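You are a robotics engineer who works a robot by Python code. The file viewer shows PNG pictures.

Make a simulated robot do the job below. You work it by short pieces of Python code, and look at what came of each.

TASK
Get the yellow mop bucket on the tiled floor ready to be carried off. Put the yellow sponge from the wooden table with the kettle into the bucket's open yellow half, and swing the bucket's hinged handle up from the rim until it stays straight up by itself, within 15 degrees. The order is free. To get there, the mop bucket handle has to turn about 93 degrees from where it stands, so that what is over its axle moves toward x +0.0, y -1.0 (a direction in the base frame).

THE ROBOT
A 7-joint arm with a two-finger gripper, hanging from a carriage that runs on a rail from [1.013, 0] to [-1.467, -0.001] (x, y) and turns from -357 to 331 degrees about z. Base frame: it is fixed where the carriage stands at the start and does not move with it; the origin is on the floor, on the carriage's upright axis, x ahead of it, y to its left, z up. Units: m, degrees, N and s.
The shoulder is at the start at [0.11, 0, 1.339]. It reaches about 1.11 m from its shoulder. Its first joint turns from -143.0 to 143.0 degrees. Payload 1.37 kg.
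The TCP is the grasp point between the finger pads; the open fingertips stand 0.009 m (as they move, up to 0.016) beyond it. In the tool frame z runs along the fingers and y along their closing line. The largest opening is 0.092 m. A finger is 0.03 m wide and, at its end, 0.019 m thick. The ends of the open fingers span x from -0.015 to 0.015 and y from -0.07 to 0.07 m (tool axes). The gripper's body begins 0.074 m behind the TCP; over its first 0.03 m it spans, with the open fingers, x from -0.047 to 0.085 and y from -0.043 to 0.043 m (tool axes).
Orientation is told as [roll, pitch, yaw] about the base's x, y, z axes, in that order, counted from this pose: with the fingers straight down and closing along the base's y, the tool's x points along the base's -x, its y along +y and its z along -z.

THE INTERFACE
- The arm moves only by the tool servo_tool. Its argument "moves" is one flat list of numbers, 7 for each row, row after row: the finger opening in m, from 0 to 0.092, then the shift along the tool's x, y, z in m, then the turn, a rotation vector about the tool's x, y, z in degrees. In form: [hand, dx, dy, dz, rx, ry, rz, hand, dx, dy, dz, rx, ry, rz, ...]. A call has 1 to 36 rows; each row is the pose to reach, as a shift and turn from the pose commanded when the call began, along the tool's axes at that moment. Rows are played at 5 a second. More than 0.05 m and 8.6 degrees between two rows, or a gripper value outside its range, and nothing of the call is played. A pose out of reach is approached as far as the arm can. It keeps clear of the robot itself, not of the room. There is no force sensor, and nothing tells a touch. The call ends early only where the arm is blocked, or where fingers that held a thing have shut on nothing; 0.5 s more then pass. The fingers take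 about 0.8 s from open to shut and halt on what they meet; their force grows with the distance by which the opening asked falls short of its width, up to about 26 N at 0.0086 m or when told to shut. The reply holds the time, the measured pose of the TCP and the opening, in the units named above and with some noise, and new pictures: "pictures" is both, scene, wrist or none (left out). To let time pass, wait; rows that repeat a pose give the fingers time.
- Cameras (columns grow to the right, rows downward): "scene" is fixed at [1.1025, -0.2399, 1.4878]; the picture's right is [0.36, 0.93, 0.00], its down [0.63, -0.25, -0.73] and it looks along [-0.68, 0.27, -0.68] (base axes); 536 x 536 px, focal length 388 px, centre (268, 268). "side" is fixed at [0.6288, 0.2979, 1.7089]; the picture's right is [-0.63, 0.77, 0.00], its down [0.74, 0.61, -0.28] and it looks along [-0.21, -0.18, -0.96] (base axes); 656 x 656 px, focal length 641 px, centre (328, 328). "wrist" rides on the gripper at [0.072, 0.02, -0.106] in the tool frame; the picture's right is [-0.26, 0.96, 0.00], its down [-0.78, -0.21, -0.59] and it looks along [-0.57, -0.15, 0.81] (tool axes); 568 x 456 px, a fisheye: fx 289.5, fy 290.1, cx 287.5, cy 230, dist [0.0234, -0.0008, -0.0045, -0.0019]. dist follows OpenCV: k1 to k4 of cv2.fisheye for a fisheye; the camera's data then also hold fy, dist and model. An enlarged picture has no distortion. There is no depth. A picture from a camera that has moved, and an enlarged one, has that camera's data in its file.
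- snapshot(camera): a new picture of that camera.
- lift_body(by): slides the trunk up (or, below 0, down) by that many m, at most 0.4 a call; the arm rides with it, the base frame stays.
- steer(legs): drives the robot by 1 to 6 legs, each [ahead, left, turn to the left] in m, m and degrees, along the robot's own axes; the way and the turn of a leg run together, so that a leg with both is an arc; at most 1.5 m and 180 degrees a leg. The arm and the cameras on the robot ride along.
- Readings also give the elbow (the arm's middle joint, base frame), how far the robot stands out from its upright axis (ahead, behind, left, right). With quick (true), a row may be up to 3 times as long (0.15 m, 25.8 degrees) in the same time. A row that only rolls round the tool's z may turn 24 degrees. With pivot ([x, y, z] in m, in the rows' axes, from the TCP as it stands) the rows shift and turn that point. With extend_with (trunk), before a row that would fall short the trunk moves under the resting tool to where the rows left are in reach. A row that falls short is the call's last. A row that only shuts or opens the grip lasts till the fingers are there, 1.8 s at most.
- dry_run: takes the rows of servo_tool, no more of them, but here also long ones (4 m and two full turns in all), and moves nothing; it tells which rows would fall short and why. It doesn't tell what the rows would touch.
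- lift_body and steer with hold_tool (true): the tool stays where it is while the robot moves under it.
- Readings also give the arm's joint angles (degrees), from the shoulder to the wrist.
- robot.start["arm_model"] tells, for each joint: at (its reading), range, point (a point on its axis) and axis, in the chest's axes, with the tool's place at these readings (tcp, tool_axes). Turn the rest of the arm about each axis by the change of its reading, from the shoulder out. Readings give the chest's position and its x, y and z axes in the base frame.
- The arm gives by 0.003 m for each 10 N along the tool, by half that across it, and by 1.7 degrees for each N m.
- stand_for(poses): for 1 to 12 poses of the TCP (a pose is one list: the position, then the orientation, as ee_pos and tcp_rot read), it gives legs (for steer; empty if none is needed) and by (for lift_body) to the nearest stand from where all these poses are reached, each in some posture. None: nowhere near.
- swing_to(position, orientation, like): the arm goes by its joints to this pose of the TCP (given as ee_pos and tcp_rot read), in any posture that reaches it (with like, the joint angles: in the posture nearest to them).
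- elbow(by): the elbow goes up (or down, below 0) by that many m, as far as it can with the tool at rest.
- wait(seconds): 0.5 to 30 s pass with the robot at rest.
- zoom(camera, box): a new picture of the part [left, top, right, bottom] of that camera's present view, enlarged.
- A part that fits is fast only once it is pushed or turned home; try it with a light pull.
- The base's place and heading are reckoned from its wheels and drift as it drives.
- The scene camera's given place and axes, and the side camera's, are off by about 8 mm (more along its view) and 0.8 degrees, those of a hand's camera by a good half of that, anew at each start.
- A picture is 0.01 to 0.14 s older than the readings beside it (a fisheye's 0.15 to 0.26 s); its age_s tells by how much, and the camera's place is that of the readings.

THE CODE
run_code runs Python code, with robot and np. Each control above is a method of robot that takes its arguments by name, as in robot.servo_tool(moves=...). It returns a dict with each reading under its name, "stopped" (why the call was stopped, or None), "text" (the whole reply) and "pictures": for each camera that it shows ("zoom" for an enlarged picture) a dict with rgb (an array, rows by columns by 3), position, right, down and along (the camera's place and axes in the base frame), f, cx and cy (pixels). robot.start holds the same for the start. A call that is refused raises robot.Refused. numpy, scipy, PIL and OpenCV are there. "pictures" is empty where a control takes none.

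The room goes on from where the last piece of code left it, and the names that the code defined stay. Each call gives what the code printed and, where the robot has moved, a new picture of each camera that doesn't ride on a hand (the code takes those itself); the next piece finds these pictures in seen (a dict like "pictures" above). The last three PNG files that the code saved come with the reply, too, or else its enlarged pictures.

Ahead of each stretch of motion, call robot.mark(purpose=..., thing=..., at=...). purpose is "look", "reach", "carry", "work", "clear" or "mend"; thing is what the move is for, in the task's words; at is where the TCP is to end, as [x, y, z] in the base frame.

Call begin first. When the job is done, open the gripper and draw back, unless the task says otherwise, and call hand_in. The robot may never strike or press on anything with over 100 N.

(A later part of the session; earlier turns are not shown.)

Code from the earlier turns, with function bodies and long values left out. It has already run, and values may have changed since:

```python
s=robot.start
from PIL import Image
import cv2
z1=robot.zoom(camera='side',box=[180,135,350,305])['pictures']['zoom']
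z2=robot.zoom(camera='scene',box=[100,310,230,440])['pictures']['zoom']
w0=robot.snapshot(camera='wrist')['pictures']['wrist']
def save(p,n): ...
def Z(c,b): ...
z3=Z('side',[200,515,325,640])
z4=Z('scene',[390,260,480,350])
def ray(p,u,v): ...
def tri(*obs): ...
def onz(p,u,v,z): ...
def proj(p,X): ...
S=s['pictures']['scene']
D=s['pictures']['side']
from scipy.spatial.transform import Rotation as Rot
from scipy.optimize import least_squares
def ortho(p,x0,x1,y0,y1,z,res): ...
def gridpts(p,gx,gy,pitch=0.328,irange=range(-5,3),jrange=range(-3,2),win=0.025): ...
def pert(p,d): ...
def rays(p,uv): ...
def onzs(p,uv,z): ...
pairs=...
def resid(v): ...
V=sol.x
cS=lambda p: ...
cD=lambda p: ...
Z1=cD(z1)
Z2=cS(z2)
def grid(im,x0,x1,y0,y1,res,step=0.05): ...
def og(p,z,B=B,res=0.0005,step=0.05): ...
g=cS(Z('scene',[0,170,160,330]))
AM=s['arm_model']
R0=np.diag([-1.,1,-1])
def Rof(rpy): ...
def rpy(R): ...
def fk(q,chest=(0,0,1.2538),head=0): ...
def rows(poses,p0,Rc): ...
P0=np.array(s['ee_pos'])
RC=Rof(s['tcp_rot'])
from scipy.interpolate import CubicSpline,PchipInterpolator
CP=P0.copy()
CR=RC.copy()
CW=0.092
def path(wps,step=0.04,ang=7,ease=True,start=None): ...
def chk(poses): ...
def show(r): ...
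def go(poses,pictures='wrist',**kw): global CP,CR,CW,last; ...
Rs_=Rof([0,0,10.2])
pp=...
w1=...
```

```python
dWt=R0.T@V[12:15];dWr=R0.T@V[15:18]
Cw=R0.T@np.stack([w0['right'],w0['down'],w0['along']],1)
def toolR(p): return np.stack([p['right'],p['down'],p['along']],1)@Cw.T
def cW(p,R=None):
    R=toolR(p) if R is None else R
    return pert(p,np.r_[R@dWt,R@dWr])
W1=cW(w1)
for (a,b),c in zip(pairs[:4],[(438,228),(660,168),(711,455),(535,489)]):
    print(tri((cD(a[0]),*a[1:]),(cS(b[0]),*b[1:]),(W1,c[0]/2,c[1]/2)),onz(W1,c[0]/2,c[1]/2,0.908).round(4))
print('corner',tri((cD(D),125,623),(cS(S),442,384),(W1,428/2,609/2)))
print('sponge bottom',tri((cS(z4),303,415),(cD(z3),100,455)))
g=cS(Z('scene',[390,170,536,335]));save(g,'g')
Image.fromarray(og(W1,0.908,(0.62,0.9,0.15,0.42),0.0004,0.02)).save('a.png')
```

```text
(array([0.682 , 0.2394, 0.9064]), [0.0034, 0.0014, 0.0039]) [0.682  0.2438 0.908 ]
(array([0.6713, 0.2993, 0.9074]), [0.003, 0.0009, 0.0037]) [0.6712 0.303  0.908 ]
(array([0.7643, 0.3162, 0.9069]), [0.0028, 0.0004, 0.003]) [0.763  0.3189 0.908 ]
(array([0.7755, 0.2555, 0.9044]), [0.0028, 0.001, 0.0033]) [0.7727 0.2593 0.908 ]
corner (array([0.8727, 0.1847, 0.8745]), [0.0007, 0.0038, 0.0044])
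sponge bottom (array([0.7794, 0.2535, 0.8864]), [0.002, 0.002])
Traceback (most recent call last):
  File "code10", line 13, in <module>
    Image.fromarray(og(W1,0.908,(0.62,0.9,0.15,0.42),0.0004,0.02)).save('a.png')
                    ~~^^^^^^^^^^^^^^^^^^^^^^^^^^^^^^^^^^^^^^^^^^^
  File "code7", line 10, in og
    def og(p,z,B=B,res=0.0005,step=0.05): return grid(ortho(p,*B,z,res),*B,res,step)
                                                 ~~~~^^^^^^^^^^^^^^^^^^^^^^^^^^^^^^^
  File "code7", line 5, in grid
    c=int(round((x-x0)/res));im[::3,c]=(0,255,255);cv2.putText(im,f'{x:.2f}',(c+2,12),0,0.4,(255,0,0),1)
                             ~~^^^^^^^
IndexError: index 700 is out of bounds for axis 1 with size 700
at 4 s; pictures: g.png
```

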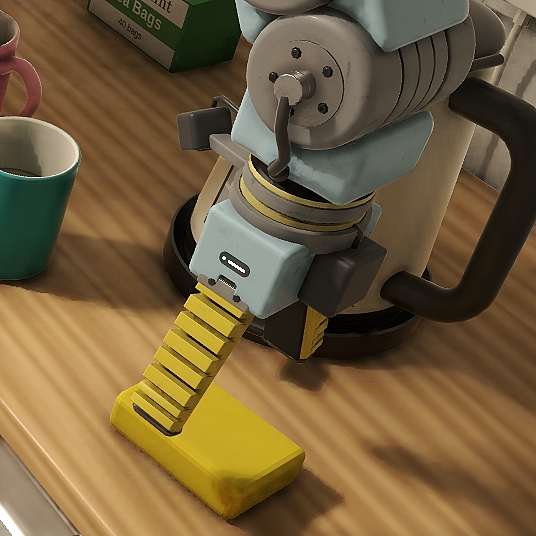

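```python
def grid(im,x0,x1,y0,y1,res,step=0.05):
    im=im.copy()
    for x in np.arange(np.ceil(x0/step)*step,x1,step):
        c=min(int(round((x-x0)/res)),im.shape[1]-1);im[::3,c]=(0,255,255);cv2.putText(im,f'{x:.2f}',(c+2,12),0,0.4,(255,0,0),1)
    for y in np.arange(np.ceil(y0/step+1e-6)*step,y1,step):
        r=min(int(round((y1-y)/res)),im.shape[0]-1);im[r,::3]=(0,255,255);cv2.putText(im,f'{y:.2f}',(2,r-2),0,0.4,(255,0,0),1)
    return im
for p in (w1,W1):
  for uv in[(337,447),(783,335)]: print((Rs_.T@(onz(p,uv[0]/2,uv[1]/2,0.9563-0.008)-np.array(last['ee_pos']))).round(4))
pp=path([(0.085,[0.723,0.279,0.893],Rs_)],step=0.02)
pp.append((0.0,pp[-1][1],pp[-1][2]))
if chk(pp):
    robot.mark(purpose='reach',thing='yellow sponge',at=[0.723,0.279,0.893])
    r=go(pp);w2=robot.snapshot(camera='wrist')['pictures']['wrist']
    Image.fromarray(w2['rgb']).resize((1136,912),Image.LANCZOS).save('w1.png')
    g=cS(Z('scene',[380,200,520,340]));save(g,'g')
```

```text
[ 0.0114 -0.0589  0.008 ]
[0.013 0.051 0.008]
[ 0.0117 -0.0562  0.008 ]
[0.0138 0.0528 0.008 ]
7 rows, max step 0.015 0.0
every row is in reach
{'stopped': None, 'time_s': 10.0, 'ee_pos': [0.7233, 0.2794, 0.8942], 'tcp_rot': [-0.1, -0.1, 10.3], 'width': 0.0042, 'joint angles': [-64.3, 32.1, 26.9, -0.5, -5.2, -30.6, 0.2], 'elbow': [0.5029, 0.2403, 1.196], "joints allow a turn about the tool's z of": [170.0, -170.0], 'trunk travel left (down, up)': [-0.331, 0.25], 'robot x, y, heading': [-0.0007, -0.0028, 0.3], 'stands out': [0.784, 0.14, 0.331, 0.116], 'chest position': [0.0006, 0.0001, 1.2539]}
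at 10 s; pictures: scene, side, w1.png, g.png
```

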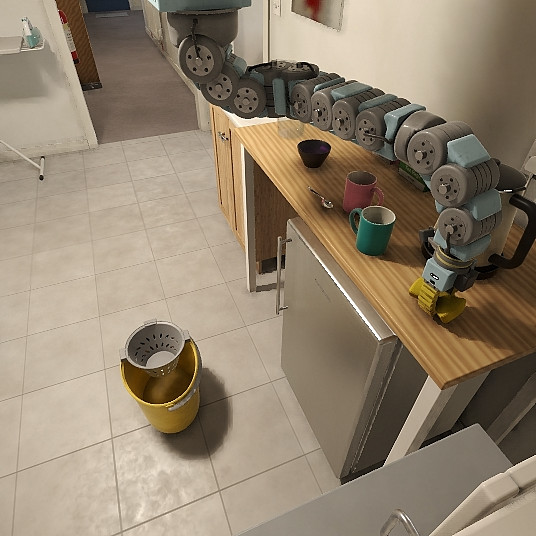

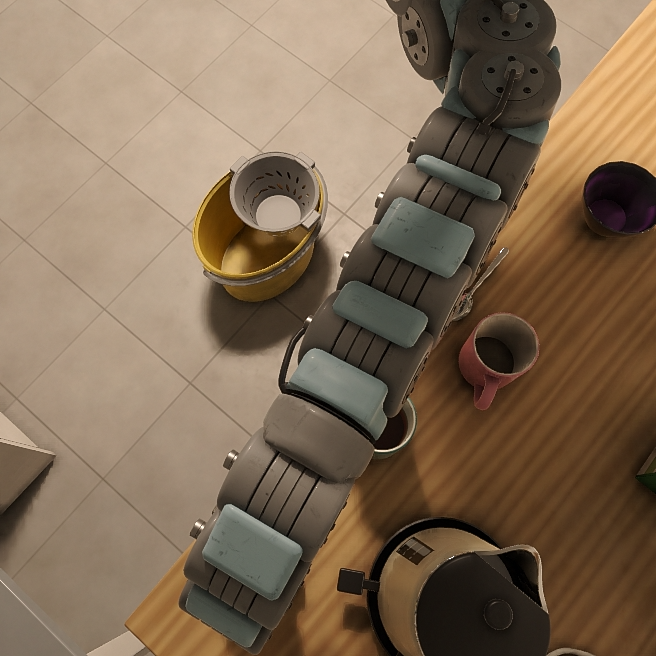

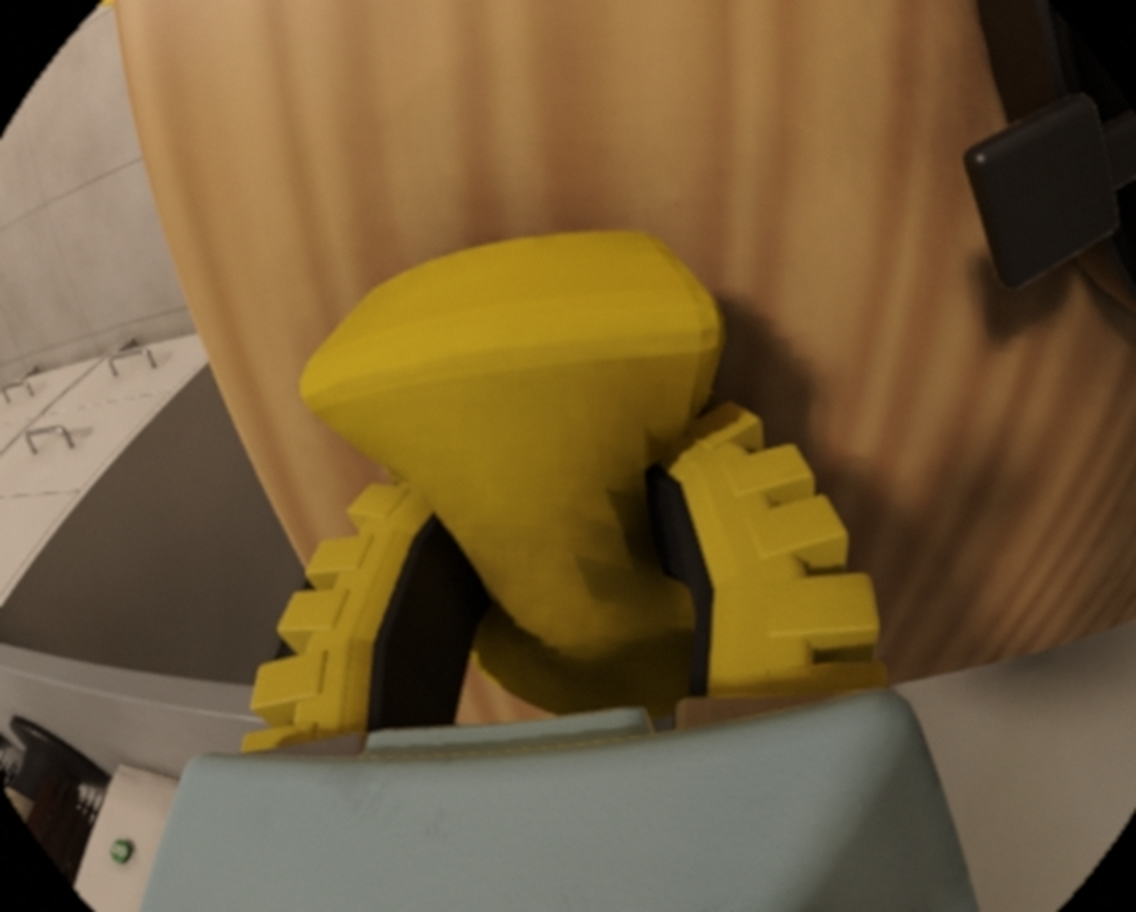

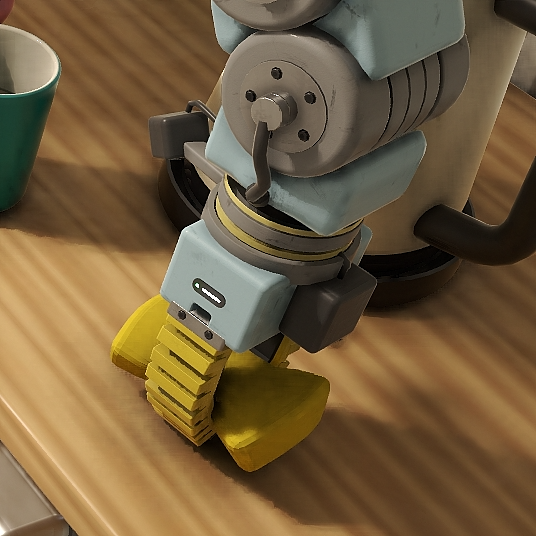

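```python
DATA=[(AM['at'],np.array(AM['tcp']),np.array(AM['point'][3])),
([-65.5,33.1,27.6,1.6,-7.7,-33.8,-1.3],np.array([0.7244,0.2748,0.9563])-[0.0006,0.0002,1.2539],np.array([0.498,0.2386,1.2263])-[0.0006,0.0002,1.2539]),
(last['joint angles'],np.array(last['ee_pos'])-last['chest position'],np.array(last['elbow'])-last['chest position'])]
print(fk(last['joint angles'])[0],rpy(fk(last['joint angles'])[1]))
SEQ=[(0,[0,0,-1])]+[(1,[0,-1,0])]*3+[(2,[-1,0,0])]*2+[(3,[0,-1,0])]*4+[(4,[0,0,-1])]+[(5,[0,-1,0])]*3+[(6,[0,0,-1])]
def rotm(a,t):
    x,y,z=a;K=np.array([[0,-z,y],[z,0,-x],[-y,x,0.]]);return np.eye(3)+np.sin(t)*K+(1-np.cos(t))*K@K
def Ls(l): return [l[0],l[1],l[1],l[2],l[3],l[4],l[5],l[5],l[5],l[6],l[7],l[8],l[8],l[9],l[10]]
def fk2(q,l,chest=(0,0,0),head=0):
    R=rotm([0,0,1],np.radians(head));p=np.array(chest)+R@[0.11,0,0.085];pts=[];ax=[]
    for (j,a),L in zip(SEQ,Ls(l)):
        pts.append(p);ax.append(R@a);R=R@rotm(a,np.radians(q[j]));p=p-R[:,2]*L
    return p,R,np.array(pts),np.array(ax)
l0=np.array([0.08,0.07,0.07,0.07,0.07,0.07,0.04,0.04,0.07,0.06,0.153])
p,R,pts,ax=fk2(AM['at'],l0);idx=np.array([j for j,_ in SEQ])
print([ax[idx==j].sum(0).round(3) for j in range(7)]);TOOL=R.T@np.array(AM['tool_axes']).T;print(TOOL.round(3))
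def rs(l):
    r=[(l-l0)*0.02]
    for q,t,e in DATA: r.append(fk2(q,l)[0]-t)
    pts=fk2(AM['at'],l)[2]
    r.append(pts[10]-AM['point'][4]);r.append(pts[14]-AM['point'][6])
    return np.concatenate(r)
so=least_squares(rs,l0);LL=so.x;print(LL.round(4),abs(so.fun).max());print(fk2(AM['at'],LL)[2].round(3))
```

```text
[0.68703873 0.29813386 0.90658884] [-0.11280643  0.09466964 10.3126163 ]
[array([ 0.,  0., -1.]), array([-1.053, -2.809,  0.   ]), array([ 0.71 , -0.266, -1.851]), array([-2.273, -3.267, -0.402]), array([ 0.711, -0.549,  0.441]), array([-1.833e+00, -2.375e+00, -1.000e-03]), array([ 0.,  0., -1.])]
[[-1. -0. -0.]
 [-0.  1.  0.]
 [ 0.  0. -1.]]
[0.0866 0.0667 0.0755 0.0589 0.0695 0.0764 0.0462 0.0634 0.0667 0.0626
 0.153 ] 0.00046897388264311265
[[ 0.11   0.     0.085]
 [ 0.11   0.    -0.002]
 [ 0.148 -0.014 -0.055]
 [ 0.208 -0.037 -0.072]
 [ 0.274 -0.061 -0.043]
 [ 0.321 -0.088 -0.021]
 [ 0.373 -0.127  0.004]
 [ 0.429 -0.169  0.034]
 [ 0.485 -0.212  0.064]
 [ 0.54  -0.254  0.097]
 [ 0.573 -0.279  0.117]
 [ 0.618 -0.314  0.145]
 [ 0.669 -0.354  0.131]
 [ 0.702 -0.38   0.079]
 [ 0.702 -0.38   0.016]]
at 10 s; pictures: none, as the robot has not moved
```

```python
RNG=np.array(AM['range'])
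def ikstep(q,p,Rt,chest,head=0,it=30):
    q=np.array(q,float)
    for _ in range(it):
        pe,R,pts,ax=fk2(q,LL,chest,head);e=np.r_[p-pe,0.3*Rot.from_matrix(Rt@(R@TOOL).T).as_rotvec()]
        if np.linalg.norm(e)<1e-5: break
        J=np.zeros((6,7))
        for k,j in enumerate(idx): J[:3,j]+=np.cross(ax[k],pe-pts[k]);J[3:,j]+=0.3*ax[k]
        for _ in range(3):
            dq=np.degrees(J.T@np.linalg.solve(J@J.T+1e-4*np.eye(6),e))
            bad=((q<=RNG[:,0])&(dq<0))|((q>=RNG[:,1])&(dq>0))
            if not bad.any(): break
            J[:,bad]=0
        q=np.clip(q+dq*min(1,5/(abs(dq).max()+1e-9)),RNG[:,0],RNG[:,1])
    return q,np.linalg.norm(e),pts
BOX={'table':([-0.3,0.18,0.83],[0.88,0.8,0.88]),'fridge':([0.19,0.175,0],[0.74,0.8,0.84]),'fhandle':([0.21,0.125,0.48],[0.27,0.18,0.83]),'leg':([-0.3,0.18,0],[-0.22,0.26,0.85])}
def clear(pts):
    return {k:round(float(np.linalg.norm(np.maximum(0,np.maximum(np.array(a)-pts,pts-np.array(b))),axis=1).min()),3) for k,(a,b) in BOX.items()}
def sim(poses,q,chest,head=0,every=3):
    for i,(w,p,R) in enumerate(poses):
        q,e,pts=ikstep(q,np.array(p),R,chest,head)
        if i%every==0 or i==len(poses)-1: print(i,np.round(p,3),q.round(0),round(e,4),'elb',pts[9].round(2),clear(pts))
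    return q
print('fridge handle top',tri((cD(D),391,263),(cS(S),280,237)),'fridge corner',tri((cD(D),430,257),(cS(S),288,221)))
Rb=Rof([0,0,80])
carry=path([(0,[0.722,0.272,0.96],Rs_),(0,[0.70,0.13,0.985],Rof([0,0,17])),(0,[0.62,-0.08,0.94],Rof([0,0,35])),(0,[0.45,-0.25,0.83],Rof([0,0,60])),(0,[0.29,-0.307,0.71],Rb)],step=0.042)
chk(carry)
q=sim(carry,last['joint angles'],last['chest position'])
ch=np.array([0,0,1.2539-0.32])
Rin=Rot.from_euler('y',10,degrees=True).as_matrix()@Rb;print(Rin[:,2])
a=path([(0,[0.285,-0.307,0.29],Rb),(0,[0.26,-0.307,0.15],Rin)],start=(0,np.array([0.29,-0.307,0.39]),Rb));q=sim(a,q,ch)
for yaw in (0,180):
    Rh=Rot.from_euler('x',-70,degrees=True).as_matrix()@Rof([0,0,yaw]);Rm=Rot.from_euler('x',-35,degrees=True).as_matrix()@Rof([0,0,(yaw*2+80)/3])
    b=path([(0,[0.285,-0.307,0.32],Rb),(0,[0.23,-0.18,0.34],Rm),(0,[0.19,-0.12,0.26],Rh),(0,[0.19,-0.15,0.245],Rh)],start=a[-1]);q2=sim(b,q,ch)
```

```text
fridge handle top (array([0.2714, 0.125 , 0.7898]), [0.0004, 0.0004]) fridge corner (array([0.2331, 0.1675, 0.8105]), [0.0003, 0.0003])
24 rows, max step 0.0504 4.03
would fall short: row 6, 7, 8, 9, 10, 11, 12, 13, 14, 15, 16, 17, 18, 19, 20, 21, 22, 23, 24 (row 6: joint 3, 6 at its end (1 is at the shoulder); short by 0.044 m and 2.0 degrees; another posture of the arm reaches the last pose; with extend_with the robot looks for a place from which the rows are in reach)
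0 [0.723 0.279 0.911] [-65.  32.  27.   0.  -6. -31.  -0.] 0.0 elb [0.52 0.24 1.21] {'table': 0.184, 'fridge': 0.224, 'fhandle': 0.345, 'leg': 0.497}
3 [0.716 0.23  0.976] [-70.  33.  32.   3.  -9. -36.  -9.] 0.0 elb [0.51 0.22 1.24] {'table': 0.249, 'fridge': 0.289, 'fhandle': 0.348, 'leg': 0.492}
6 [0.691 0.094 0.983] [-64.  32.  36.   6.  -7. -39. -30.] 0.0287 elb [0.53 0.14 1.23] {'table': 0.271, 'fridge': 0.308, 'fhandle': 0.343, 'leg': 0.497}
9 [ 0.649 -0.024  0.958] [-53.  32.  36.   4.  -9. -39. -51.] 0.068 elb [0.55 0.05 1.22] {'table': 0.296, 'fridge': 0.335, 'fhandle': 0.342, 'leg': 0.511}
12 [ 0.591 -0.123  0.923] [-41.  30.  36.   4.  -6. -39. -73.] 0.1021 elb [ 0.55 -0.04  1.19] {'table': 0.29, 'fridge': 0.328, 'fhandle': 0.332, 'leg': 0.52}
15 [ 0.51  -0.208  0.871] [-22.  37.  36.  -7. -26. -28. -92.] 0.1274 elb [ 0.53 -0.17  1.2 ] {'table': 0.332, 'fridge': 0.367, 'fhandle': 0.361, 'leg': 0.533}
18 [ 0.421 -0.265  0.81 ] [  -3.   37.   36.  -14.  -31.  -21. -110.] 0.1353 elb [ 0.46 -0.27  1.16] {'table': 0.348, 'fridge': 0.381, 'fhandle': 0.371, 'leg': 0.539}
21 [ 0.326 -0.3    0.738] [  15.   37.   36.  -17.  -37.  -17. -130.] 0.1266 elb [ 0.36 -0.35  1.14] {'table': 0.365, 'fridge': 0.396, 'fhandle': 0.382, 'leg': 0.543}
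23 [ 0.29  -0.307  0.71 ] [  20.   37.   36.  -17.  -37.  -17. -140.] 0.1334 elb [ 0.33 -0.38  1.14] {'table': 0.37, 'fridge': 0.401, 'fhandle': 0.386, 'leg': 0.543}
[-0.17364818  0.         -0.98480775]
0 [ 0.29  -0.307  0.378] [  20.   37.   36.  -17.  -37.  -17. -139.] 0.1338 elb [ 0.33 -0.38  0.82] {'table': 0.187, 'fridge': 0.198, 'fhandle': 0.16, 'leg': 0.385}
3 [ 0.285 -0.307  0.286] [  21.   37.   36.  -17.  -37.  -17. -140.] 0.1701 elb [ 0.33 -0.38  0.82] {'table': 0.187, 'fridge': 0.198, 'fhandle': 0.161, 'leg': 0.385}
6 [ 0.269 -0.307  0.186] [  -3.   23.   34.  -17.   30.   -7. -172.] 0.0245 elb [ 0.36 -0.26  0.63] {'table': 0.176, 'fridge': 0.168, 'fhandle': 0.118, 'leg': 0.385}
8 [ 0.26  -0.307  0.15 ] [   9.   22.   26.  -17.   34.   -5. -172.] 0.0097 elb [ 0.36 -0.27  0.59] {'table': 0.184, 'fridge': 0.187, 'fhandle': 0.14, 'leg': 0.385}
0 [ 0.263 -0.307  0.168] [   2.   22.   30.  -17.   33.   -6. -172.] 0.0136 elb [ 0.36 -0.26  0.61] {'table': 0.181, 'fridge': 0.178, 'fhandle': 0.13, 'leg': 0.385}
3 [ 0.282 -0.307  0.293] [   9.   29.   36.  -17.   -5.  -10. -156.] 0.0749 elb [ 0.34 -0.32  0.7 ] {'table': 0.185, 'fridge': 0.188, 'fhandle': 0.139, 'leg': 0.385}
6 [ 0.282 -0.299  0.327] [  14.   30.   36.  -17.   -5.  -11. -159.] 0.1107 elb [ 0.33 -0.34  0.72] {'table': 0.187, 'fridge': 0.192, 'fhandle': 0.148, 'leg': 0.385}
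9 [ 0.265 -0.257  0.335] [   1.   27.   36.  -17.    2.   -8. -132.] 0.1736 elb [ 0.37 -0.28  0.68] {'table': 0.181, 'fridge': 0.177, 'fhandle': 0.128, 'leg': 0.385}
12 [ 0.242 -0.204  0.339] [-80.  14.  36. -17.  26. -12. -52.] 0.1949 elb [0.39 0.04 0.57] {'table': 0.12, 'fridge': 0.051, 'fhandle': 0.001, 'leg': 0.352}
15 [ 0.221 -0.165  0.335] [-102.   14.   36.  -17.   15.  -16.  -11.] 0.1843 elb [0.37 0.14 0.58] {'table': 0.107, 'fridge': 0.0, 'fhandle': 0.0, 'leg': 0.325}
18 [ 0.198 -0.131  0.296] [-119.   15.   36.  -17.   12.  -19.   18.] 0.182 elb [0.31 0.22 0.58] {'table': 0.11, 'fridge': 0.0, 'fhandle': 0.039, 'leg': 0.296}
21 [ 0.19  -0.134  0.251] [-141.   12.   16.  -17.   40.  -22.   51.] 0.0416 elb [0.1  0.2  0.45] {'table': 0.155, 'fridge': 0.031, 'fhandle': 0.112, 'leg': 0.251}
22 [ 0.19  -0.15   0.245] [-136.   11.   14.  -17.   38.  -21.   52.] 0.0409 elb [0.1  0.19 0.44] {'table': 0.157, 'fridge': 0.033, 'fhandle': 0.116, 'leg': 0.254}
0 [ 0.263 -0.307  0.168] [   3.   22.   30.  -17.   32.   -6. -172.] 0.0152 elb [ 0.36 -0.26  0.61] {'table': 0.181, 'fridge': 0.179, 'fhandle': 0.131, 'leg': 0.385}
3 [ 0.282 -0.307  0.294] [  10.   29.   36.  -17.   -2.  -10. -161.] 0.0784 elb [ 0.34 -0.32  0.7 ] {'table': 0.186, 'fridge': 0.19, 'fhandle': 0.141, 'leg': 0.385}
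6 [ 0.283 -0.301  0.326] [  12.   30.   36.  -17.  -13.  -11. -156.] 0.1027 elb [ 0.34 -0.33  0.72] {'table': 0.187, 'fridge': 0.191, 'fhandle': 0.145, 'leg': 0.385}
9 [ 0.269 -0.268  0.334] [  -1.   28.   36.  -17.  -22.   -9. -151.] 0.1424 elb [ 0.39 -0.27  0.7 ] {'table': 0.177, 'fridge': 0.172, 'fhandle': 0.122, 'leg': 0.385}
12 [ 0.25  -0.222  0.339] [ -86.    9.   36.  -17.   54.  -17. -165.] 0.1765 elb [ 0.39 -0.    0.57] {'table': 0.146, 'fridge': 0.082, 'fhandle': 0.032, 'leg': 0.353}
15 [ 0.231 -0.182  0.34 ] [ -91.   15.   36.  -17.   15.  -14. -142.] 0.1888 elb [0.38 0.1  0.57] {'table': 0.115, 'fridge': 0.025, 'fhandle': 0.001, 'leg': 0.335}
18 [ 0.211 -0.149  0.322] [-109.   14.   36.  -17.   12.  -18. -139.] 0.1723 elb [0.35 0.18 0.58] {'table': 0.106, 'fridge': 0.0, 'fhandle': 0.017, 'leg': 0.311}
21 [ 0.192 -0.123  0.278] [-141.   12.   18.  -17.   36.  -23. -128.] 0.063 elb [0.11 0.22 0.46] {'table': 0.153, 'fridge': 0.017, 'fhandle': 0.097, 'leg': 0.253}
24 [ 0.19  -0.15   0.245] [-136.   11.   14.  -17.   38.  -21. -128.] 0.041 elb [0.1  0.19 0.44] {'table': 0.157, 'fridge': 0.033, 'fhandle': 0.116, 'leg': 0.254}
at 10 s; pictures: scene, side
```

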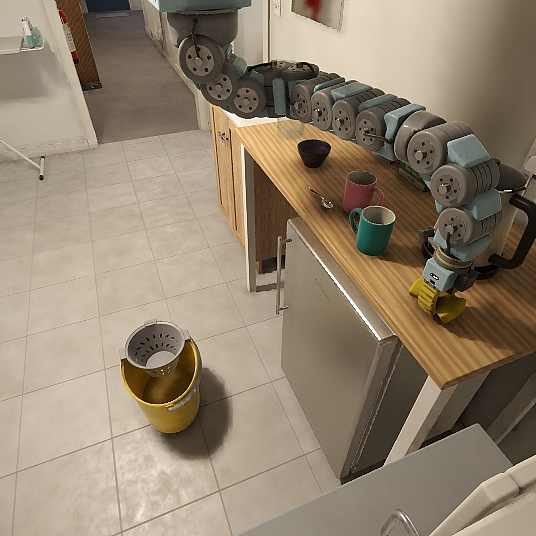

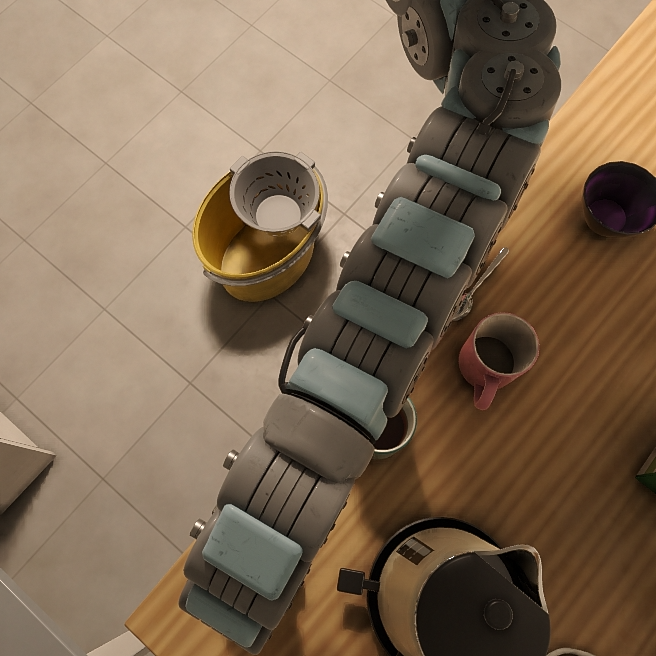

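```python
def intool(p):
    q=dict(p);q['position']=np.array([0.072,0.02,-0.106])+dWt
    Rr=Rot.from_rotvec(dWr).as_matrix()
    for i,k in enumerate(('right','down','along')): q[k]=Rr@Cw[:,i]
    return q
def plane(p,O,ex,ey,ur,vr,res,step=0.01):
    us=np.arange(*ur,res);vs=np.arange(*vr,res);U,Vv=np.meshgrid(us,vs)
    X=np.array(O)+U.reshape(-1,1)*np.array(ex)+Vv.reshape(-1,1)*np.array(ey)
    uv=proj(p,X).reshape(U.shape+(2,)).astype(np.float32)
    im=cv2.remap(p['rgb'],uv[...,0],uv[...,1],cv2.INTER_CUBIC)
    for u in np.arange(np.ceil(ur[0]/step)*step,ur[1]-res,step):
        c=int(round((u-ur[0])/res));im[::4,c]=(0,255,255)
        if round(u/step)%2==0: cv2.putText(im,f'{u:.2f}',(c+2,12),0,0.4,(255,0,0),1)
    for v in np.arange(np.ceil(vr[0]/step)*step,vr[1]-res,step):
        c=int(round((v-vr[0])/res));im[c,::4]=(0,255,255);cv2.putText(im,f'{v:.2f}',(2,c-2),0,0.4,(255,0,0),1)
    return im
def fing(p): return plane(intool(p),[0.015,0,0],[0,1,0],[0,0,1],(-0.09,0.09),(-0.08,0.03),0.0002)
Image.fromarray(np.vstack([fing(w0),fing(w1),fing(w2)])).save('a.png')
```

```text
at 10 s; pictures: a.png
```

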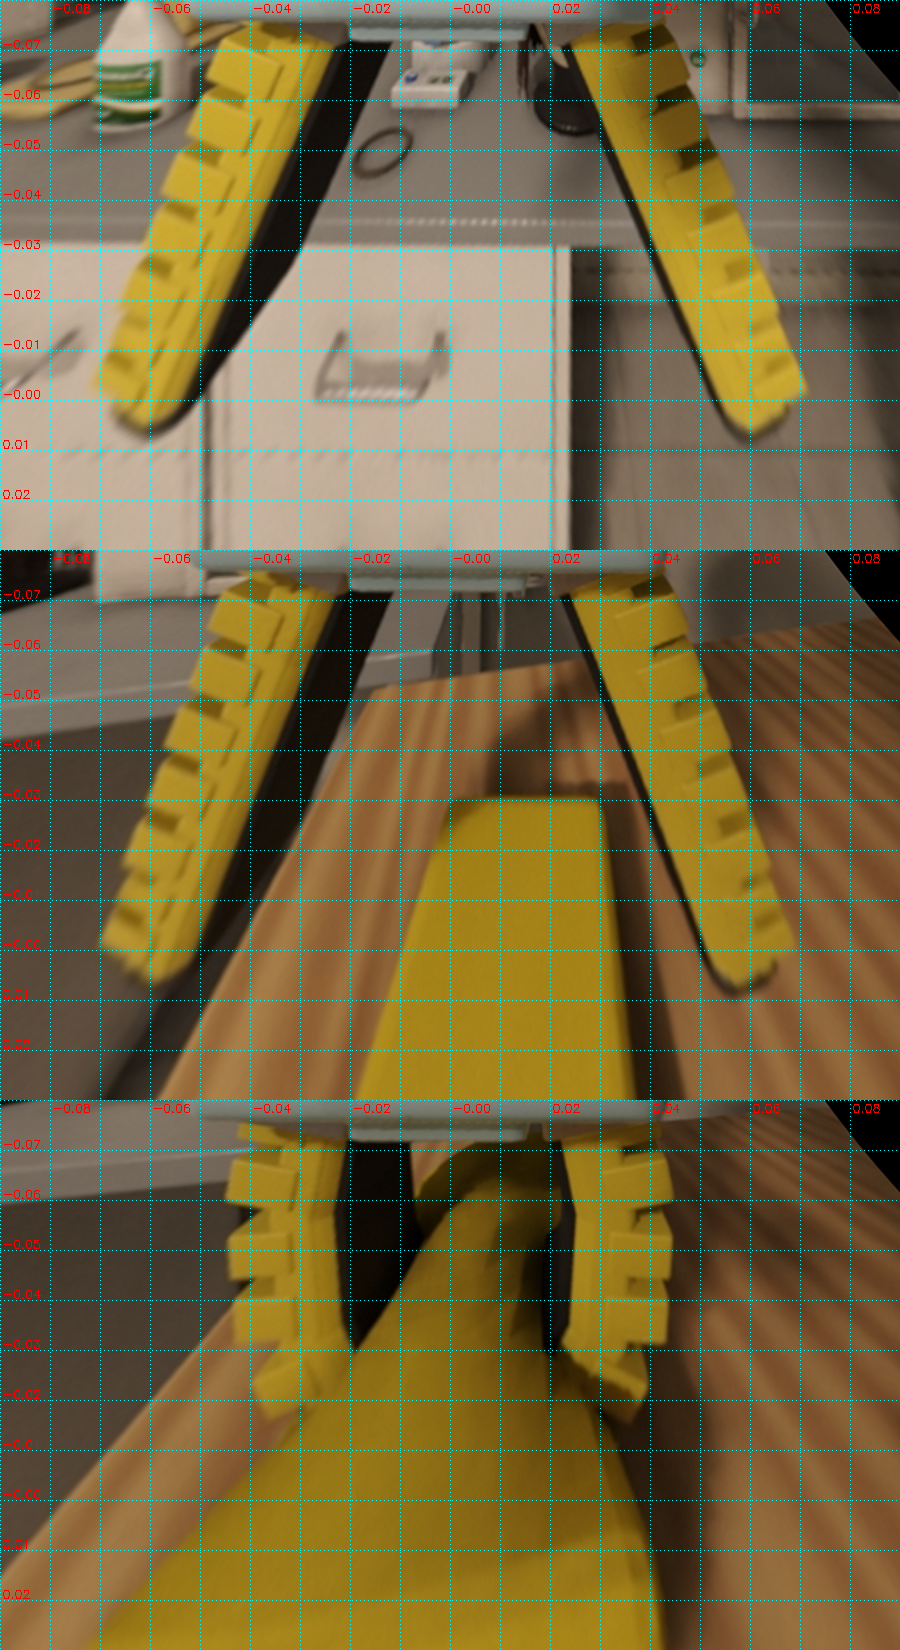

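```python
import time
def Rx(a): return rotm([1,0,0],np.radians(a))
def Ry(a): return rotm([0,1,0],np.radians(a))
def seq(yb,yh):
    Rb=Rof([0,0,yb]);Rin=Ry(10)@Rb;H=lambda a:Rx(a)@Rof([0,0,yh])
    k=[(0,[0.285,-0.307,0.34],Rb),(0,[0.28,-0.307,0.25],Ry(4)@Rb),(0,[0.26,-0.307,0.15],Rin),(0,[0.28,-0.307,0.24],Ry(4)@Rb),(0,[0.285,-0.307,0.32],Rb),(0,[0.24,-0.2,0.34],Rx(-30)@Rof([0,0,(yb+yh)/2])),(0,[0.19,-0.13,0.275],H(-60)),(0,[0.19,-0.175,0.25],H(-60))]
    for a in(30,50,70,90): k.append((0,[0.19,-0.307+0.146*np.cos(np.radians(a)),0.243+0.146*np.sin(np.radians(a))],H(a-90)))
    k.append((0,[0.19,-0.307,0.46],H(0)))
    return k
qnow=np.array(last['joint angles']);t0=time.time();res=[]
for cx in np.arange(-0.45,-0.04,0.05):
  for dz in(-0.33,-0.28,-0.23):
    ch=np.array([cx,0,1.2539+dz]);q=np.array([10,22,25,-8,0,-12,-110.]);es=[];mc=1
    for w,p,R in seq(80,0):
        q,e,pts=ikstep(q,np.array(p),R,ch,it=25);es.append(e);mc=min(mc,*clear(pts).values())
    print(round(cx,2),dz,(np.array(es)*1000).round().astype(int),mc)
print(time.time()-t0)
```

```text
-0.45 -0.33 [ 22  66 123  74  30   0   0   1   0   0   0   0  17] 0.075
-0.45 -0.28 [ 42  91 151 100  51   0  22  33   0   0   0   0   0] 0.075
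-0.45 -0.23 [ 64 117 180 129  75   0  57  65  25   0   0   0   0] 0.086
-0.4 -0.33 [ 0 30 89 35  0  0  0  0  0  5 18  0 41] 0.056
-0.4 -0.28 [  0  53 118  61  13   0   0   3   0   0   0   0   0] 0.07
-0.4 -0.23 [ 25  83 148  92  36   0  24  41   0   0   0   0   0] 0.069
-0.35 -0.33 [ 0  0 54  0  0  0  0  0  0  0  0  0  0] 0.082
-0.35 -0.28 [ 0 19 87 24  0  0  0  0  0  0  0  0  0] 0.081
-0.35 -0.23 [  0  46 117  53   0   0   2  12   0   0   4   0   1] 0.066
-0.3 -0.33 [ 0  0 22  0  0  0  0  0  0  0  0  0  1] 0.081
-0.3 -0.28 [ 0  0 57  0  0  0  0  0  0  0  0  0  0] 0.081
-0.3 -0.23 [ 0 17 88 23  0  0  0  0  0  0  0  0  0] 0.076
-0.25 -0.33 [  0   0   0   0   0  75   0   0  13  81 104  65  90] 0.038
-0.25 -0.28 [ 0  0 25  0  0  0  0  0  0  0  0  0  0] 0.08
-0.25 -0.23 [ 0  0 61  0  0 81  0  0  0 23 53 22 54] 0.063
-0.2 -0.33 [ 23   0   0   0  15 100  16  11  42 108 133  89 116] 0.013
-0.2 -0.28 [1 0 0 0 0 0 0 0 4 0 0 0 0] 0.064
-0.2 -0.23 [ 0  0 36  0  0 48  0  0 15 68 90 45 77] 0.061
-0.15 -0.33 [ 48   0   0   0  39 128  78  36  71 133 161 111 139] 0.0
-0.15 -0.28 [ 25   0   0   0  15 104  21   8  46 105 135  90 119] 0.016
-0.15 -0.23 [  0   0  11   0   0  61   0   0  18  83 105  65  99] 0.017
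-0.1 -0.33 [ 71  19   0  14  62 155 131  59  97 158 186 129 158] 0.0
-0.1 -0.28 [ 47   0   0   0  37 118  40  27  69 134 159 107 138] 0.0
-0.1 -0.23 [20  0  0  0  0  0  0  0  0  0  0  0  0] 0.08
-0.05 -0.33 [ 91  39   0  33  81 177 204 165 152 186 209 144 174] 0.0
-0.05 -0.28 [ 67  10   0  10  56 142 184  43  88 167 188 121 152] 0.0
-0.05 -0.23 [ 39  13   0  12  28 164 247   9  55 139 149  95 131] 0.0
3.8309035301208496
at 10 s; pictures: none, as the robot has not moved
```

```python
def track(poses,q,chest,head=0):
    Q=[];E=[];C=[]
    for w,p,R in poses:
        q,e,pts=ikstep(q,np.array(p),R,chest,head,it=8);Q.append(q);E.append(e);C.append(min(clear(pts).values()))
        if e>0.01: break
    return np.array(Q),np.array(E),np.array(C)
p1=path([(0.092,[0.74,-0.03,1.07],Rof([0,0,6])),(0.09,[0.727,0.23,1.01],Rs_),(0.088,[0.724,0.275,0.955],Rs_)],step=0.02,start=(0.092,P0,RC))
print(track(p1,AM['at'],np.array([0,0,1.2539]))[0][-1].round(1))
BOX['fridge']=([0.225,0.165,0],[0.74,0.8,0.84]);BOX['fhandle']=([0.26,0.115,0.48],[0.285,0.18,0.80])
k=seq(80,0);fine=path(k[1:],step=0.025,ang=6,ease=False,start=(0,np.array(k[0][1]),k[0][2]));print(len(fine))
rng=np.random.default_rng(0);t0=time.time();out=[]
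for cx in(-0.25,-0.2,-0.1,0.0):
  for dz in(-0.32,-0.27,-0.22):
    ch=np.array([cx,0,1.2539+dz]);sols=[]
    for _ in range(14):
        q=rng.uniform(RNG[:,0],RNG[:,1])*0.7;q[4]*=0.4;q[5]=-15
        q,e,_p=ikstep(q,np.array(k[0][1]),k[0][2],ch,it=60)
        if e<1e-3 and all(abs(q-o)[:4].max()>10 for o in sols): sols.append(q)
    for q in sols:
        Q,E,C=track(fine,q,ch)
        if E.max()<0.003: out.append((cx,dz,q,Q,C));print(cx,dz,q.round(0),'clear',C.min(),'maxdq',abs(np.diff(Q,axis=0)).max(0).round(0),'margin',np.minimum(Q-RNG[:,0],RNG[:,1]-Q).min(0).round(0))
print(time.time()-t0)
```

```text
[-64.9  34.5  27.3  -0.1 -11.  -32.4  -0.6]
49
-0.25 -0.32 [  78.   34.  -35.  -16.   20.  -11. -106.] clear 0.087 maxdq [14.  4.  7.  6. 11.  4. 15.] margin [48.  5.  0.  0. 60.  0. 38.]
-0.2 -0.32 [  60.    5.  -25.   24.  -52.  -37. -145.] clear 0.086 maxdq [ 9.  2.  4.  3.  8.  4. 17.] margin [68. 18.  1.  3. 60.  0. 27.]
-0.1 -0.27 [ 33.   1.  23.  27.  48. -36. -99.] clear 0.101 maxdq [16.  2. 16.  3. 15.  5. 32.] margin [78. 13.  5.  0. 85.  0. 58.]
0.0 -0.22 [ 24.  -5.  36.  24.  70. -26. -96.] clear 0.091 maxdq [33.  3. 10.  4. 19.  4. 25.] margin [62.  8.  0.  0. 95.  0. 52.]
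0.0 -0.22 [  38.   -3.   28.   27.   54.  -31. -103.] clear 0.089 maxdq [30.  3. 13.  4. 30.  4. 26.] margin [62.  8.  8.  0. 95.  0. 52.]
6.9823548793792725
at 10 s; pictures: none, as the robot has not moved
```

```python
def hseq(yb,yh,t=32,x=0.18):
    H=lambda a:Rx(a)@Rof([0,0,yh])
    k=[(0,[0.24,-0.2,0.345],Rx(-28)@Rof([0,0,(yb+yh)/2])),(0,[x,-0.125,0.285],H(t-90)),(0,[x,-0.175,0.25],H(t-90))]
    for a in(t,50,70,90): k.append((0,[x,-0.307+0.146*np.cos(np.radians(a)),0.243+0.146*np.sin(np.radians(a))],H(a-90)))
    k.append((0,[x,-0.307,0.46],H(0)))
    return path(k,step=0.025,ang=6,ease=False,start=(0,np.array([0.285,-0.307,0.33]),Rof([0,0,yb])))
fine=hseq(-48,0);print(len(fine));out=[]
for cx in(-0.2,-0.1,0.0):
  for dz in(-0.22,-0.18,-0.14,-0.1):
    ch=np.array([cx,0,1.2539+dz])
    for j3 in(-30,-15,0,15,30):
        q=np.array([55-j3*0.5,0,j3,18,j3*1.7,-22,-10.])
        q,e,_p=ikstep(q,np.array([0.285,-0.307,0.33]),Rof([0,0,-48]),ch,it=60)
        Q,E,C=track(fine,q,ch)
        if E.max()<0.003: out.append((cx,dz,q,Q,C));print(len(out)-1,cx,dz,q.round(0),'clr',C.min(),'dq',abs(np.diff(Q,axis=0)).max(0).round(0),'mar',np.minimum(Q-RNG[:,0],RNG[:,1]-Q).min(0).round(0)[:6],'j4min',Q[:,3].min().round(0))
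```

```text
31
0 -0.2 -0.22 [ 76.   5. -25.  16. -49. -29.  -9.] clr 0.093 dq [ 6.  2.  4.  3. 11.  4. 20.] mar [71. 17.  8.  6. 61.  0.] j4min 13.0
1 -0.2 -0.22 [ 60.   6. -17.  19. -32. -32.  -5.] clr 0.097 dq [ 8.  2.  5.  3. 11.  3. 14.] mar [84. 19. 11.  5. 79.  0.] j4min 15.0
2 -0.2 -0.22 [ 47.   6.  -7.  21. -13. -34.   2.] clr 0.102 dq [ 8.  2.  9.  3. 27.  2. 10.] mar [ 99.  19.  11.   5. 101.   0.] j4min 16.0
3 -0.2 -0.22 [ 35.   6.   4.  21.   8. -34.  13.] clr 0.107 dq [11.  2.  5.  3. 11.  2.  7.] mar [100.  18.  11.   4. 104.   0.] j4min 17.0
4 -0.2 -0.22 [ 19.   6.  16.  19.  30. -32.  22.] clr 0.109 dq [12.  2.  5.  3. 14.  2.  7.] mar [ 96.  17.  10.   5. 104.   0.] j4min 17.0
5 -0.2 -0.18 [ 80.   5. -24.  13. -46. -26.  -4.] clr 0.089 dq [ 7.  2.  3.  4. 10.  4. 22.] mar [67. 18. 10.  7. 60.  0.] j4min 8.0
6 -0.2 -0.18 [ 64.   6. -16.  16. -30. -29.  -2.] clr 0.096 dq [ 7.  2.  7.  4. 16.  3. 16.] mar [83. 19. 16.  7. 76.  0.] j4min 9.0
7 -0.2 -0.18 [ 49.   7.  -7.  18. -12. -31.   4.] clr 0.099 dq [ 8.  2. 11.  4. 26.  2. 17.] mar [94. 19. 16.  7. 95.  0.] j4min 11.0
8 -0.2 -0.18 [ 34.   7.   4.  18.   7. -31.  12.] clr 0.102 dq [ 9.  2.  7.  4. 16.  2.  9.] mar [ 99.  18.  16.   7. 117.   0.] j4min 11.0
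9 -0.2 -0.18 [ 17.   6.  15.  16.  28. -29.  19.] clr 0.104 dq [11.  2.  3.  4. 10.  3.  9.] mar [ 93.  17.   8.   8. 105.   2.] j4min 11.0
10 -0.1 -0.22 [ 74.   1. -24.  23. -47. -31. -28.] clr 0.075 dq [ 8.  2.  4.  3. 21.  5. 26.] mar [74. 12.  7.  2. 52.  0.] j4min 17.0
11 -0.1 -0.22 [ 60.   2. -13.  25. -27. -35. -17.] clr 0.095 dq [ 9.  3. 10.  3. 18.  3. 21.] mar [76. 14.  9.  2. 75.  0.] j4min 19.0
12 -0.1 -0.22 [ 51.   2.  -3.  26.  -6. -36.  -4.] clr 0.104 dq [13.  3.  6.  3. 19.  2. 10.] mar [81. 13.  9.  1. 99.  0.] j4min 20.0
13 -0.1 -0.22 [ 42.   2.   7.  26.  15. -36.   9.] clr 0.109 dq [17.  2.  4.  3. 11.  2. 10.] mar [81. 12.  9.  1. 99.  0.] j4min 21.0
14 -0.1 -0.22 [ 30.   1.  19.  24.  38. -33.  23.] clr 0.109 dq [17.  2. 10.  3. 25.  2. 11.] mar [81. 12.  9.  1. 99.  0.] j4min 21.0
15 -0.1 -0.18 [ 78.   1. -22.  20. -44. -29. -24.] clr 0.042 dq [12.  2.  7.  3. 28.  5. 28.] mar [69. 12. 10.  4. 48.  0.] j4min 13.0
16 -0.1 -0.18 [ 63.   2. -12.  22. -25. -32. -15.] clr 0.093 dq [ 8.  2.  7.  3. 16.  3. 17.] mar [76. 15. 14.  4. 70.  0.] j4min 14.0
17 -0.1 -0.18 [ 52.   2.  -3.  23.  -6. -33.  -4.] clr 0.099 dq [10.  2.  7.  3. 16.  2. 11.] mar [83. 14. 14.  4. 91.  0.] j4min 15.0
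18 -0.1 -0.18 [ 40.   2.   7.  23.  13. -33.   8.] clr 0.104 dq [13.  2.  4.  3. 12.  2.  8.] mar [ 83.  13.  14.   4. 113.   0.] j4min 16.0
19 -0.1 -0.18 [ 26.   2.  17.  22.  34. -31.  20.] clr 0.107 dq [15.  2.  5.  3. 12.  3. 10.] mar [88. 13.  2.  5. 94.  0.] j4min 17.0
20 -0.1 -0.14 [ 53.   3.  -3.  20.  -6. -30.  -4.] clr 0.095 dq [ 8.  2.  5.  4. 14.  2. 13.] mar [84. 15. 21.  5. 85.  0.] j4min 9.0
21 -0.1 -0.14 [ 39.   3.   6.  20.  12. -30.   7.] clr 0.098 dq [10.  2.  4.  4. 13.  2.  9.] mar [ 89.  14.  14.   6. 105.   3.] j4min 10.0
22 -0.1 -0.14 [ 23.   2.  16.  18.  32. -28.  16.] clr 0.101 dq [11.  2.  5.  4. 14.  3. 12.] mar [98. 13.  0.  7. 94.  4.] j4min 11.0
23 0.0 -0.22 [ 76.  -2. -20.  28. -41. -33. -41.] clr 0.0 dq [25.  3. 11.  3. 14.  8. 22.] mar [23.  6.  8.  0. 95.  0.] j4min 20.0
24 0.0 -0.22 [ 66.  -2.  -9.  29. -18. -37. -26.] clr 0.08 dq [18.  3. 13.  3. 21.  5. 25.] mar [62.  9.  8.  0. 61.  0.] j4min 20.0
25 0.0 -0.22 [ 60.  -2.   1.  29.   3. -38. -10.] clr 0.082 dq [32.  3. 17.  3. 22.  4. 32.] mar [62.  8.  8.  0. 91.  0.] j4min 22.0
26 0.0 -0.18 [ 80.  -2. -19.  25. -37. -31. -39.] clr 0.0 dq [27.  3.  8.  3. 15.  9. 10.] mar [ 17.   7.  13.   2. 101.   0.] j4min 16.0
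27 0.0 -0.18 [ 68.  -1.  -8.  26. -16. -34. -24.] clr 0.029 dq [11.  3.  7.  3. 31.  6. 30.] mar [63. 10. 13.  2. 48.  0.] j4min 16.0
28 0.0 -0.18 [ 59.  -1.   1.  27.   3. -35. -10.] clr 0.094 dq [17.  3.  9.  3. 20.  3. 13.] mar [63.  9. 11.  2. 76.  0.] j4min 17.0
29 0.0 -0.18 [ 50.  -1.  11.  26.  22. -33.   4.] clr 0.102 dq [23.  2. 11.  3. 19.  2. 11.] mar [72.  9.  0.  3. 92.  6.] j4min 18.0
30 0.0 -0.18 [ 36.  -2.  21.  25.  42. -30.  17.] clr 0.106 dq [27.  2. 12.  3. 16.  4. 17.] mar [72.  8.  0.  3. 92.  0.] j4min 20.0
31 0.0 -0.14 [ 84.  -1. -17.  22. -34. -28. -36.] clr 0.0 dq [27.  2.  8.  4. 19.  9. 13.] mar [  9.   9.  18.   4. 105.   0.] j4min 11.0
32 0.0 -0.14 [ 58.  -0.   1.  24.   3. -31. -10.] clr 0.091 dq [ 9.  2.  7.  4. 22.  3. 19.] mar [71. 11. 12.  5. 67.  3.] j4min 11.0
33 0.0 -0.14 [ 47.  -1.  10.  23.  20. -30.   2.] clr 0.095 dq [13.  2.  9.  4. 19.  3. 11.] mar [82. 10.  0.  6. 88.  9.] j4min 12.0
34 0.0 -0.14 [ 32.  -2.  19.  22.  39. -27.  14.] clr 0.1 dq [16.  2. 10.  4. 17.  3. 17.] mar [81.  9.  0.  6. 96.  6.] j4min 14.0
35 0.0 -0.1 [ 88.  -0. -15.  19. -31. -26. -32.] clr 0.0 dq [29.  4.  6.  6. 14. 10. 13.] mar [  0.  10.  21.   5. 103.   1.] j4min 1.0
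36 0.0 -0.1 [ 58.   1.   1.  20.   3. -28. -10.] clr 0.077 dq [ 9.  4.  6.  6. 27.  3. 23.] mar [77. 13. 13.  7. 61.  6.] j4min -1.0
37 0.0 -0.1 [ 44.   0.   9.  20.  19. -27.   0.] clr 0.091 dq [ 7.  4.  7.  6. 18.  2. 15.] mar [92. 12.  1.  8. 81. 12.] j4min 1.0
38 0.0 -0.1 [ 28.  -1.  17.  18.  36. -25.  10.] clr 0.093 dq [14.  4.  8.  6. 20.  3. 15.] mar [94. 10.  0.  9. 87. 11.] j4min 2.0
at 10 s; pictures: none, as the robot has not moved
```

```python
carry=path([(0,[0.726,0.268,0.945],Rs_),(0,[0.762,0.13,0.965],Rof([0,0,0])),(0,[0.755,-0.10,0.92],Rof([0,0,-18]))],step=0.038)
ok=chk(carry)
Q,E,C=track(carry,last['joint angles'],np.array(last['chest position']));print(Q[-1].round(1),E.max())
ch=np.array([-0.18,0,1.2539])
qt,e,_p=ikstep([25,4,15,22,28,-33,15],np.array([0.285,-0.307,0.65]),Rof([0,0,-48]),ch,it=80);print(qt.round(1),e)
for u in np.linspace(0,1,9):
    p,R,pts,_a=fk2(Q[-1]*(1-u)+qt*u,LL,ch);print(p.round(3),rpy(R@TOOL).round(0),clear(pts))
for z in(0.3,0.25,0.2,0.15):
    qt2,e,_p=ikstep(qt if z==0.3 else qt2,np.array([0.28,-0.307,z]),Rof([0,0,-48]),ch-[0,0,0.31],it=80);print(z,qt2.round(1),e)
if ok:
    robot.mark(purpose='carry',thing='yellow sponge',at=[0.275,-0.307,0.16])
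    r=go(carry);save(r['pictures']['wrist'],'w1')
```

```text
14 rows, max step 0.0419 3.28
every row is in reach
[-39.3  32.7  32.2   0.7  -7.2 -32.1  -7.6] 9.81210982411619e-06
[ 28.4   5.   18.2  26.3  40.  -39.   29.6] 3.586548264339329e-06
[ 0.574 -0.1    0.92 ] [ -0.  -0. -18.] {'table': 0.307, 'fridge': 0.353, 'fhandle': 0.398, 'leg': 0.407}
[ 0.581 -0.193  0.919] [ -4.  -5. -27.] {'table': 0.29, 'fridge': 0.335, 'fhandle': 0.365, 'leg': 0.406}
[ 0.573 -0.268  0.908] [ -6. -10. -33.] {'table': 0.274, 'fridge': 0.316, 'fhandle': 0.339, 'leg': 0.404}
[ 0.552 -0.326  0.884] [ -8. -13. -37.] {'table': 0.266, 'fridge': 0.309, 'fhandle': 0.323, 'leg': 0.401}
[ 0.518 -0.364  0.847] [ -9. -14. -40.] {'table': 0.264, 'fridge': 0.31, 'fhandle': 0.319, 'leg': 0.397}
[ 0.472 -0.382  0.798] [ -8. -12. -42.] {'table': 0.265, 'fridge': 0.319, 'fhandle': 0.326, 'leg': 0.39}
[ 0.415 -0.379  0.744] [ -7.  -9. -44.] {'table': 0.265, 'fridge': 0.333, 'fhandle': 0.343, 'leg': 0.373}
[ 0.351 -0.354  0.692] [ -4.  -5. -46.] {'table': 0.26, 'fridge': 0.349, 'fhandle': 0.364, 'leg': 0.354}
[ 0.285 -0.307  0.65 ] [ -0.  -0. -48.] {'table': 0.248, 'fridge': 0.364, 'fhandle': 0.384, 'leg': 0.322}
0.3 [ 25.1   4.4  18.5  24.3  38.4 -36.3  27.6] 1.2492536899148028e-08
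0.25 [ 20.1   4.3  18.2  21.2  35.9 -32.8  24.6] 4.073391939084543e-08
0.2 [ 15.7   4.9  17.3  17.3  33.4 -29.2  20.8] 1.2112563541545007e-07
0.15 [ 12.    6.5  16.   12.4  31.1 -24.9  15.1] 9.273067729284913e-07
{'stopped': None, 'time_s': 13.3, 'ee_pos': [0.7569, -0.1008, 0.9209], 'tcp_rot': [0.1, 0.1, -18.0], 'width': 0.0042, 'joint angles': [-39.1, 32.4, 32.0, 1.1, -6.3, -32.5, -7.4], 'elbow': [0.5519, -0.0033, 1.2042], "joints allow a turn about the tool's z of": [180.0, -160.0], 'trunk travel left (down, up)': [-0.331, 0.25], 'robot x, y, heading': [-0.0007, -0.0028, 0.3], 'stands out': [0.823, 0.14, 0.188, 0.162], 'chest position': [0.0007, 0.0002, 1.2539]}
at 13 s; pictures: scene, side, w1.png
```

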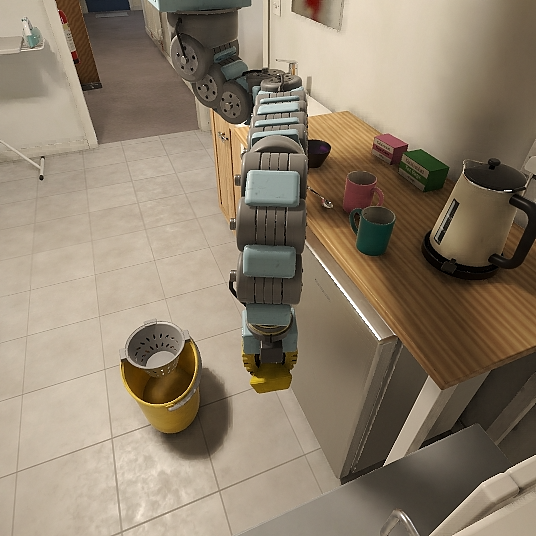

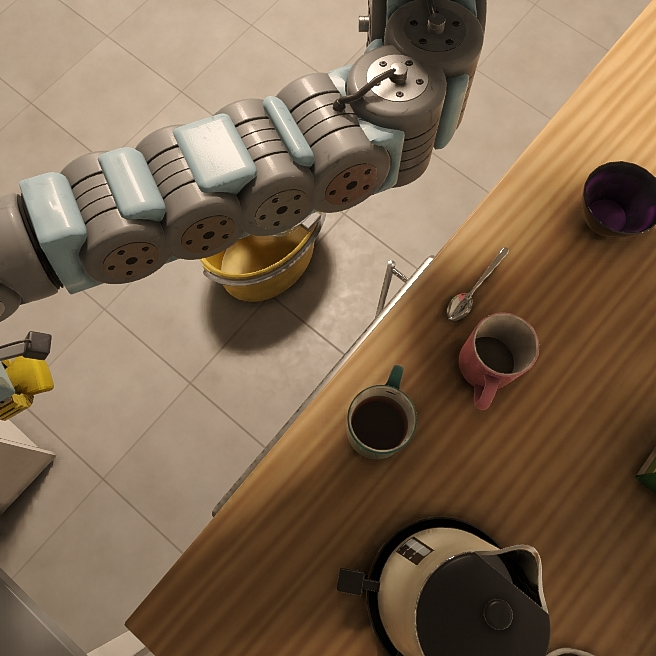

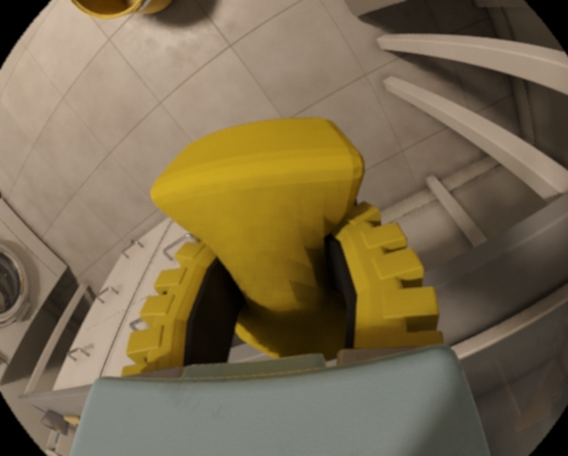

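```python
r=robot.steer(legs=[[-0.18,0,0]]);show(r)
ch=np.array(r['chest position'])
qt,e,_p=ikstep([35,5,11,26,24,-38,18],np.array([0.285,-0.307,0.635]),Rof([0,0,-48]),ch,it=80);print(qt.round(1),e)
if not r['stopped']:
    r=robot.swing_to(position=[0.285,-0.307,0.635],orientation=[0,0,-48],like=[float(x) for x in qt]);show(r);last=r
w3=robot.snapshot(camera='wrist')['pictures']['wrist']
Image.fromarray(w3['rgb']).resize((1136,912),Image.LANCZOS).save('w1.png')
```

```text
{'stopped': None, 'time_s': 15.0, 'ee_pos': [0.5757, -0.1001, 0.921], 'tcp_rot': [0.0, 0.2, -18.0], 'width': 0.0042, 'joint angles': [-39.0, 32.3, 31.9, 1.1, -6.4, -32.5, -7.4], 'elbow': [0.3696, -0.0026, 1.2032], 'trunk travel left (down, up)': [-0.33, 0.251], 'robot x, y, heading': [-0.1784, -0.0004, -0.1], 'stands out': [0.823, 0.14, 0.188, 0.163], 'chest position': [-0.1805, -0.0005, 1.2525]}
[ 30.    4.9  15.2  26.1  33.3 -39.   26.2] 1.1969712856885672e-07
{'stopped': None, 'time_s': 21.9, 'ee_pos': [0.2849, -0.3068, 0.6357], 'tcp_rot': [0.0, -0.2, -47.8], 'width': 0.0042, 'joint angles': [24.6, 4.6, 20.4, 24.4, 42.3, -36.4, 28.4], 'elbow': [0.0696, -0.2315, 0.88], 'trunk travel left (down, up)': [-0.33, 0.251], 'robot x, y, heading': [-0.1847, 0.0031, -0.0], 'stands out': [0.53, 0.14, 0.102, 0.365], 'chest position': [-0.1806, -0.0006, 1.2526]}
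at 22 s; pictures: scene, side, w1.png
```

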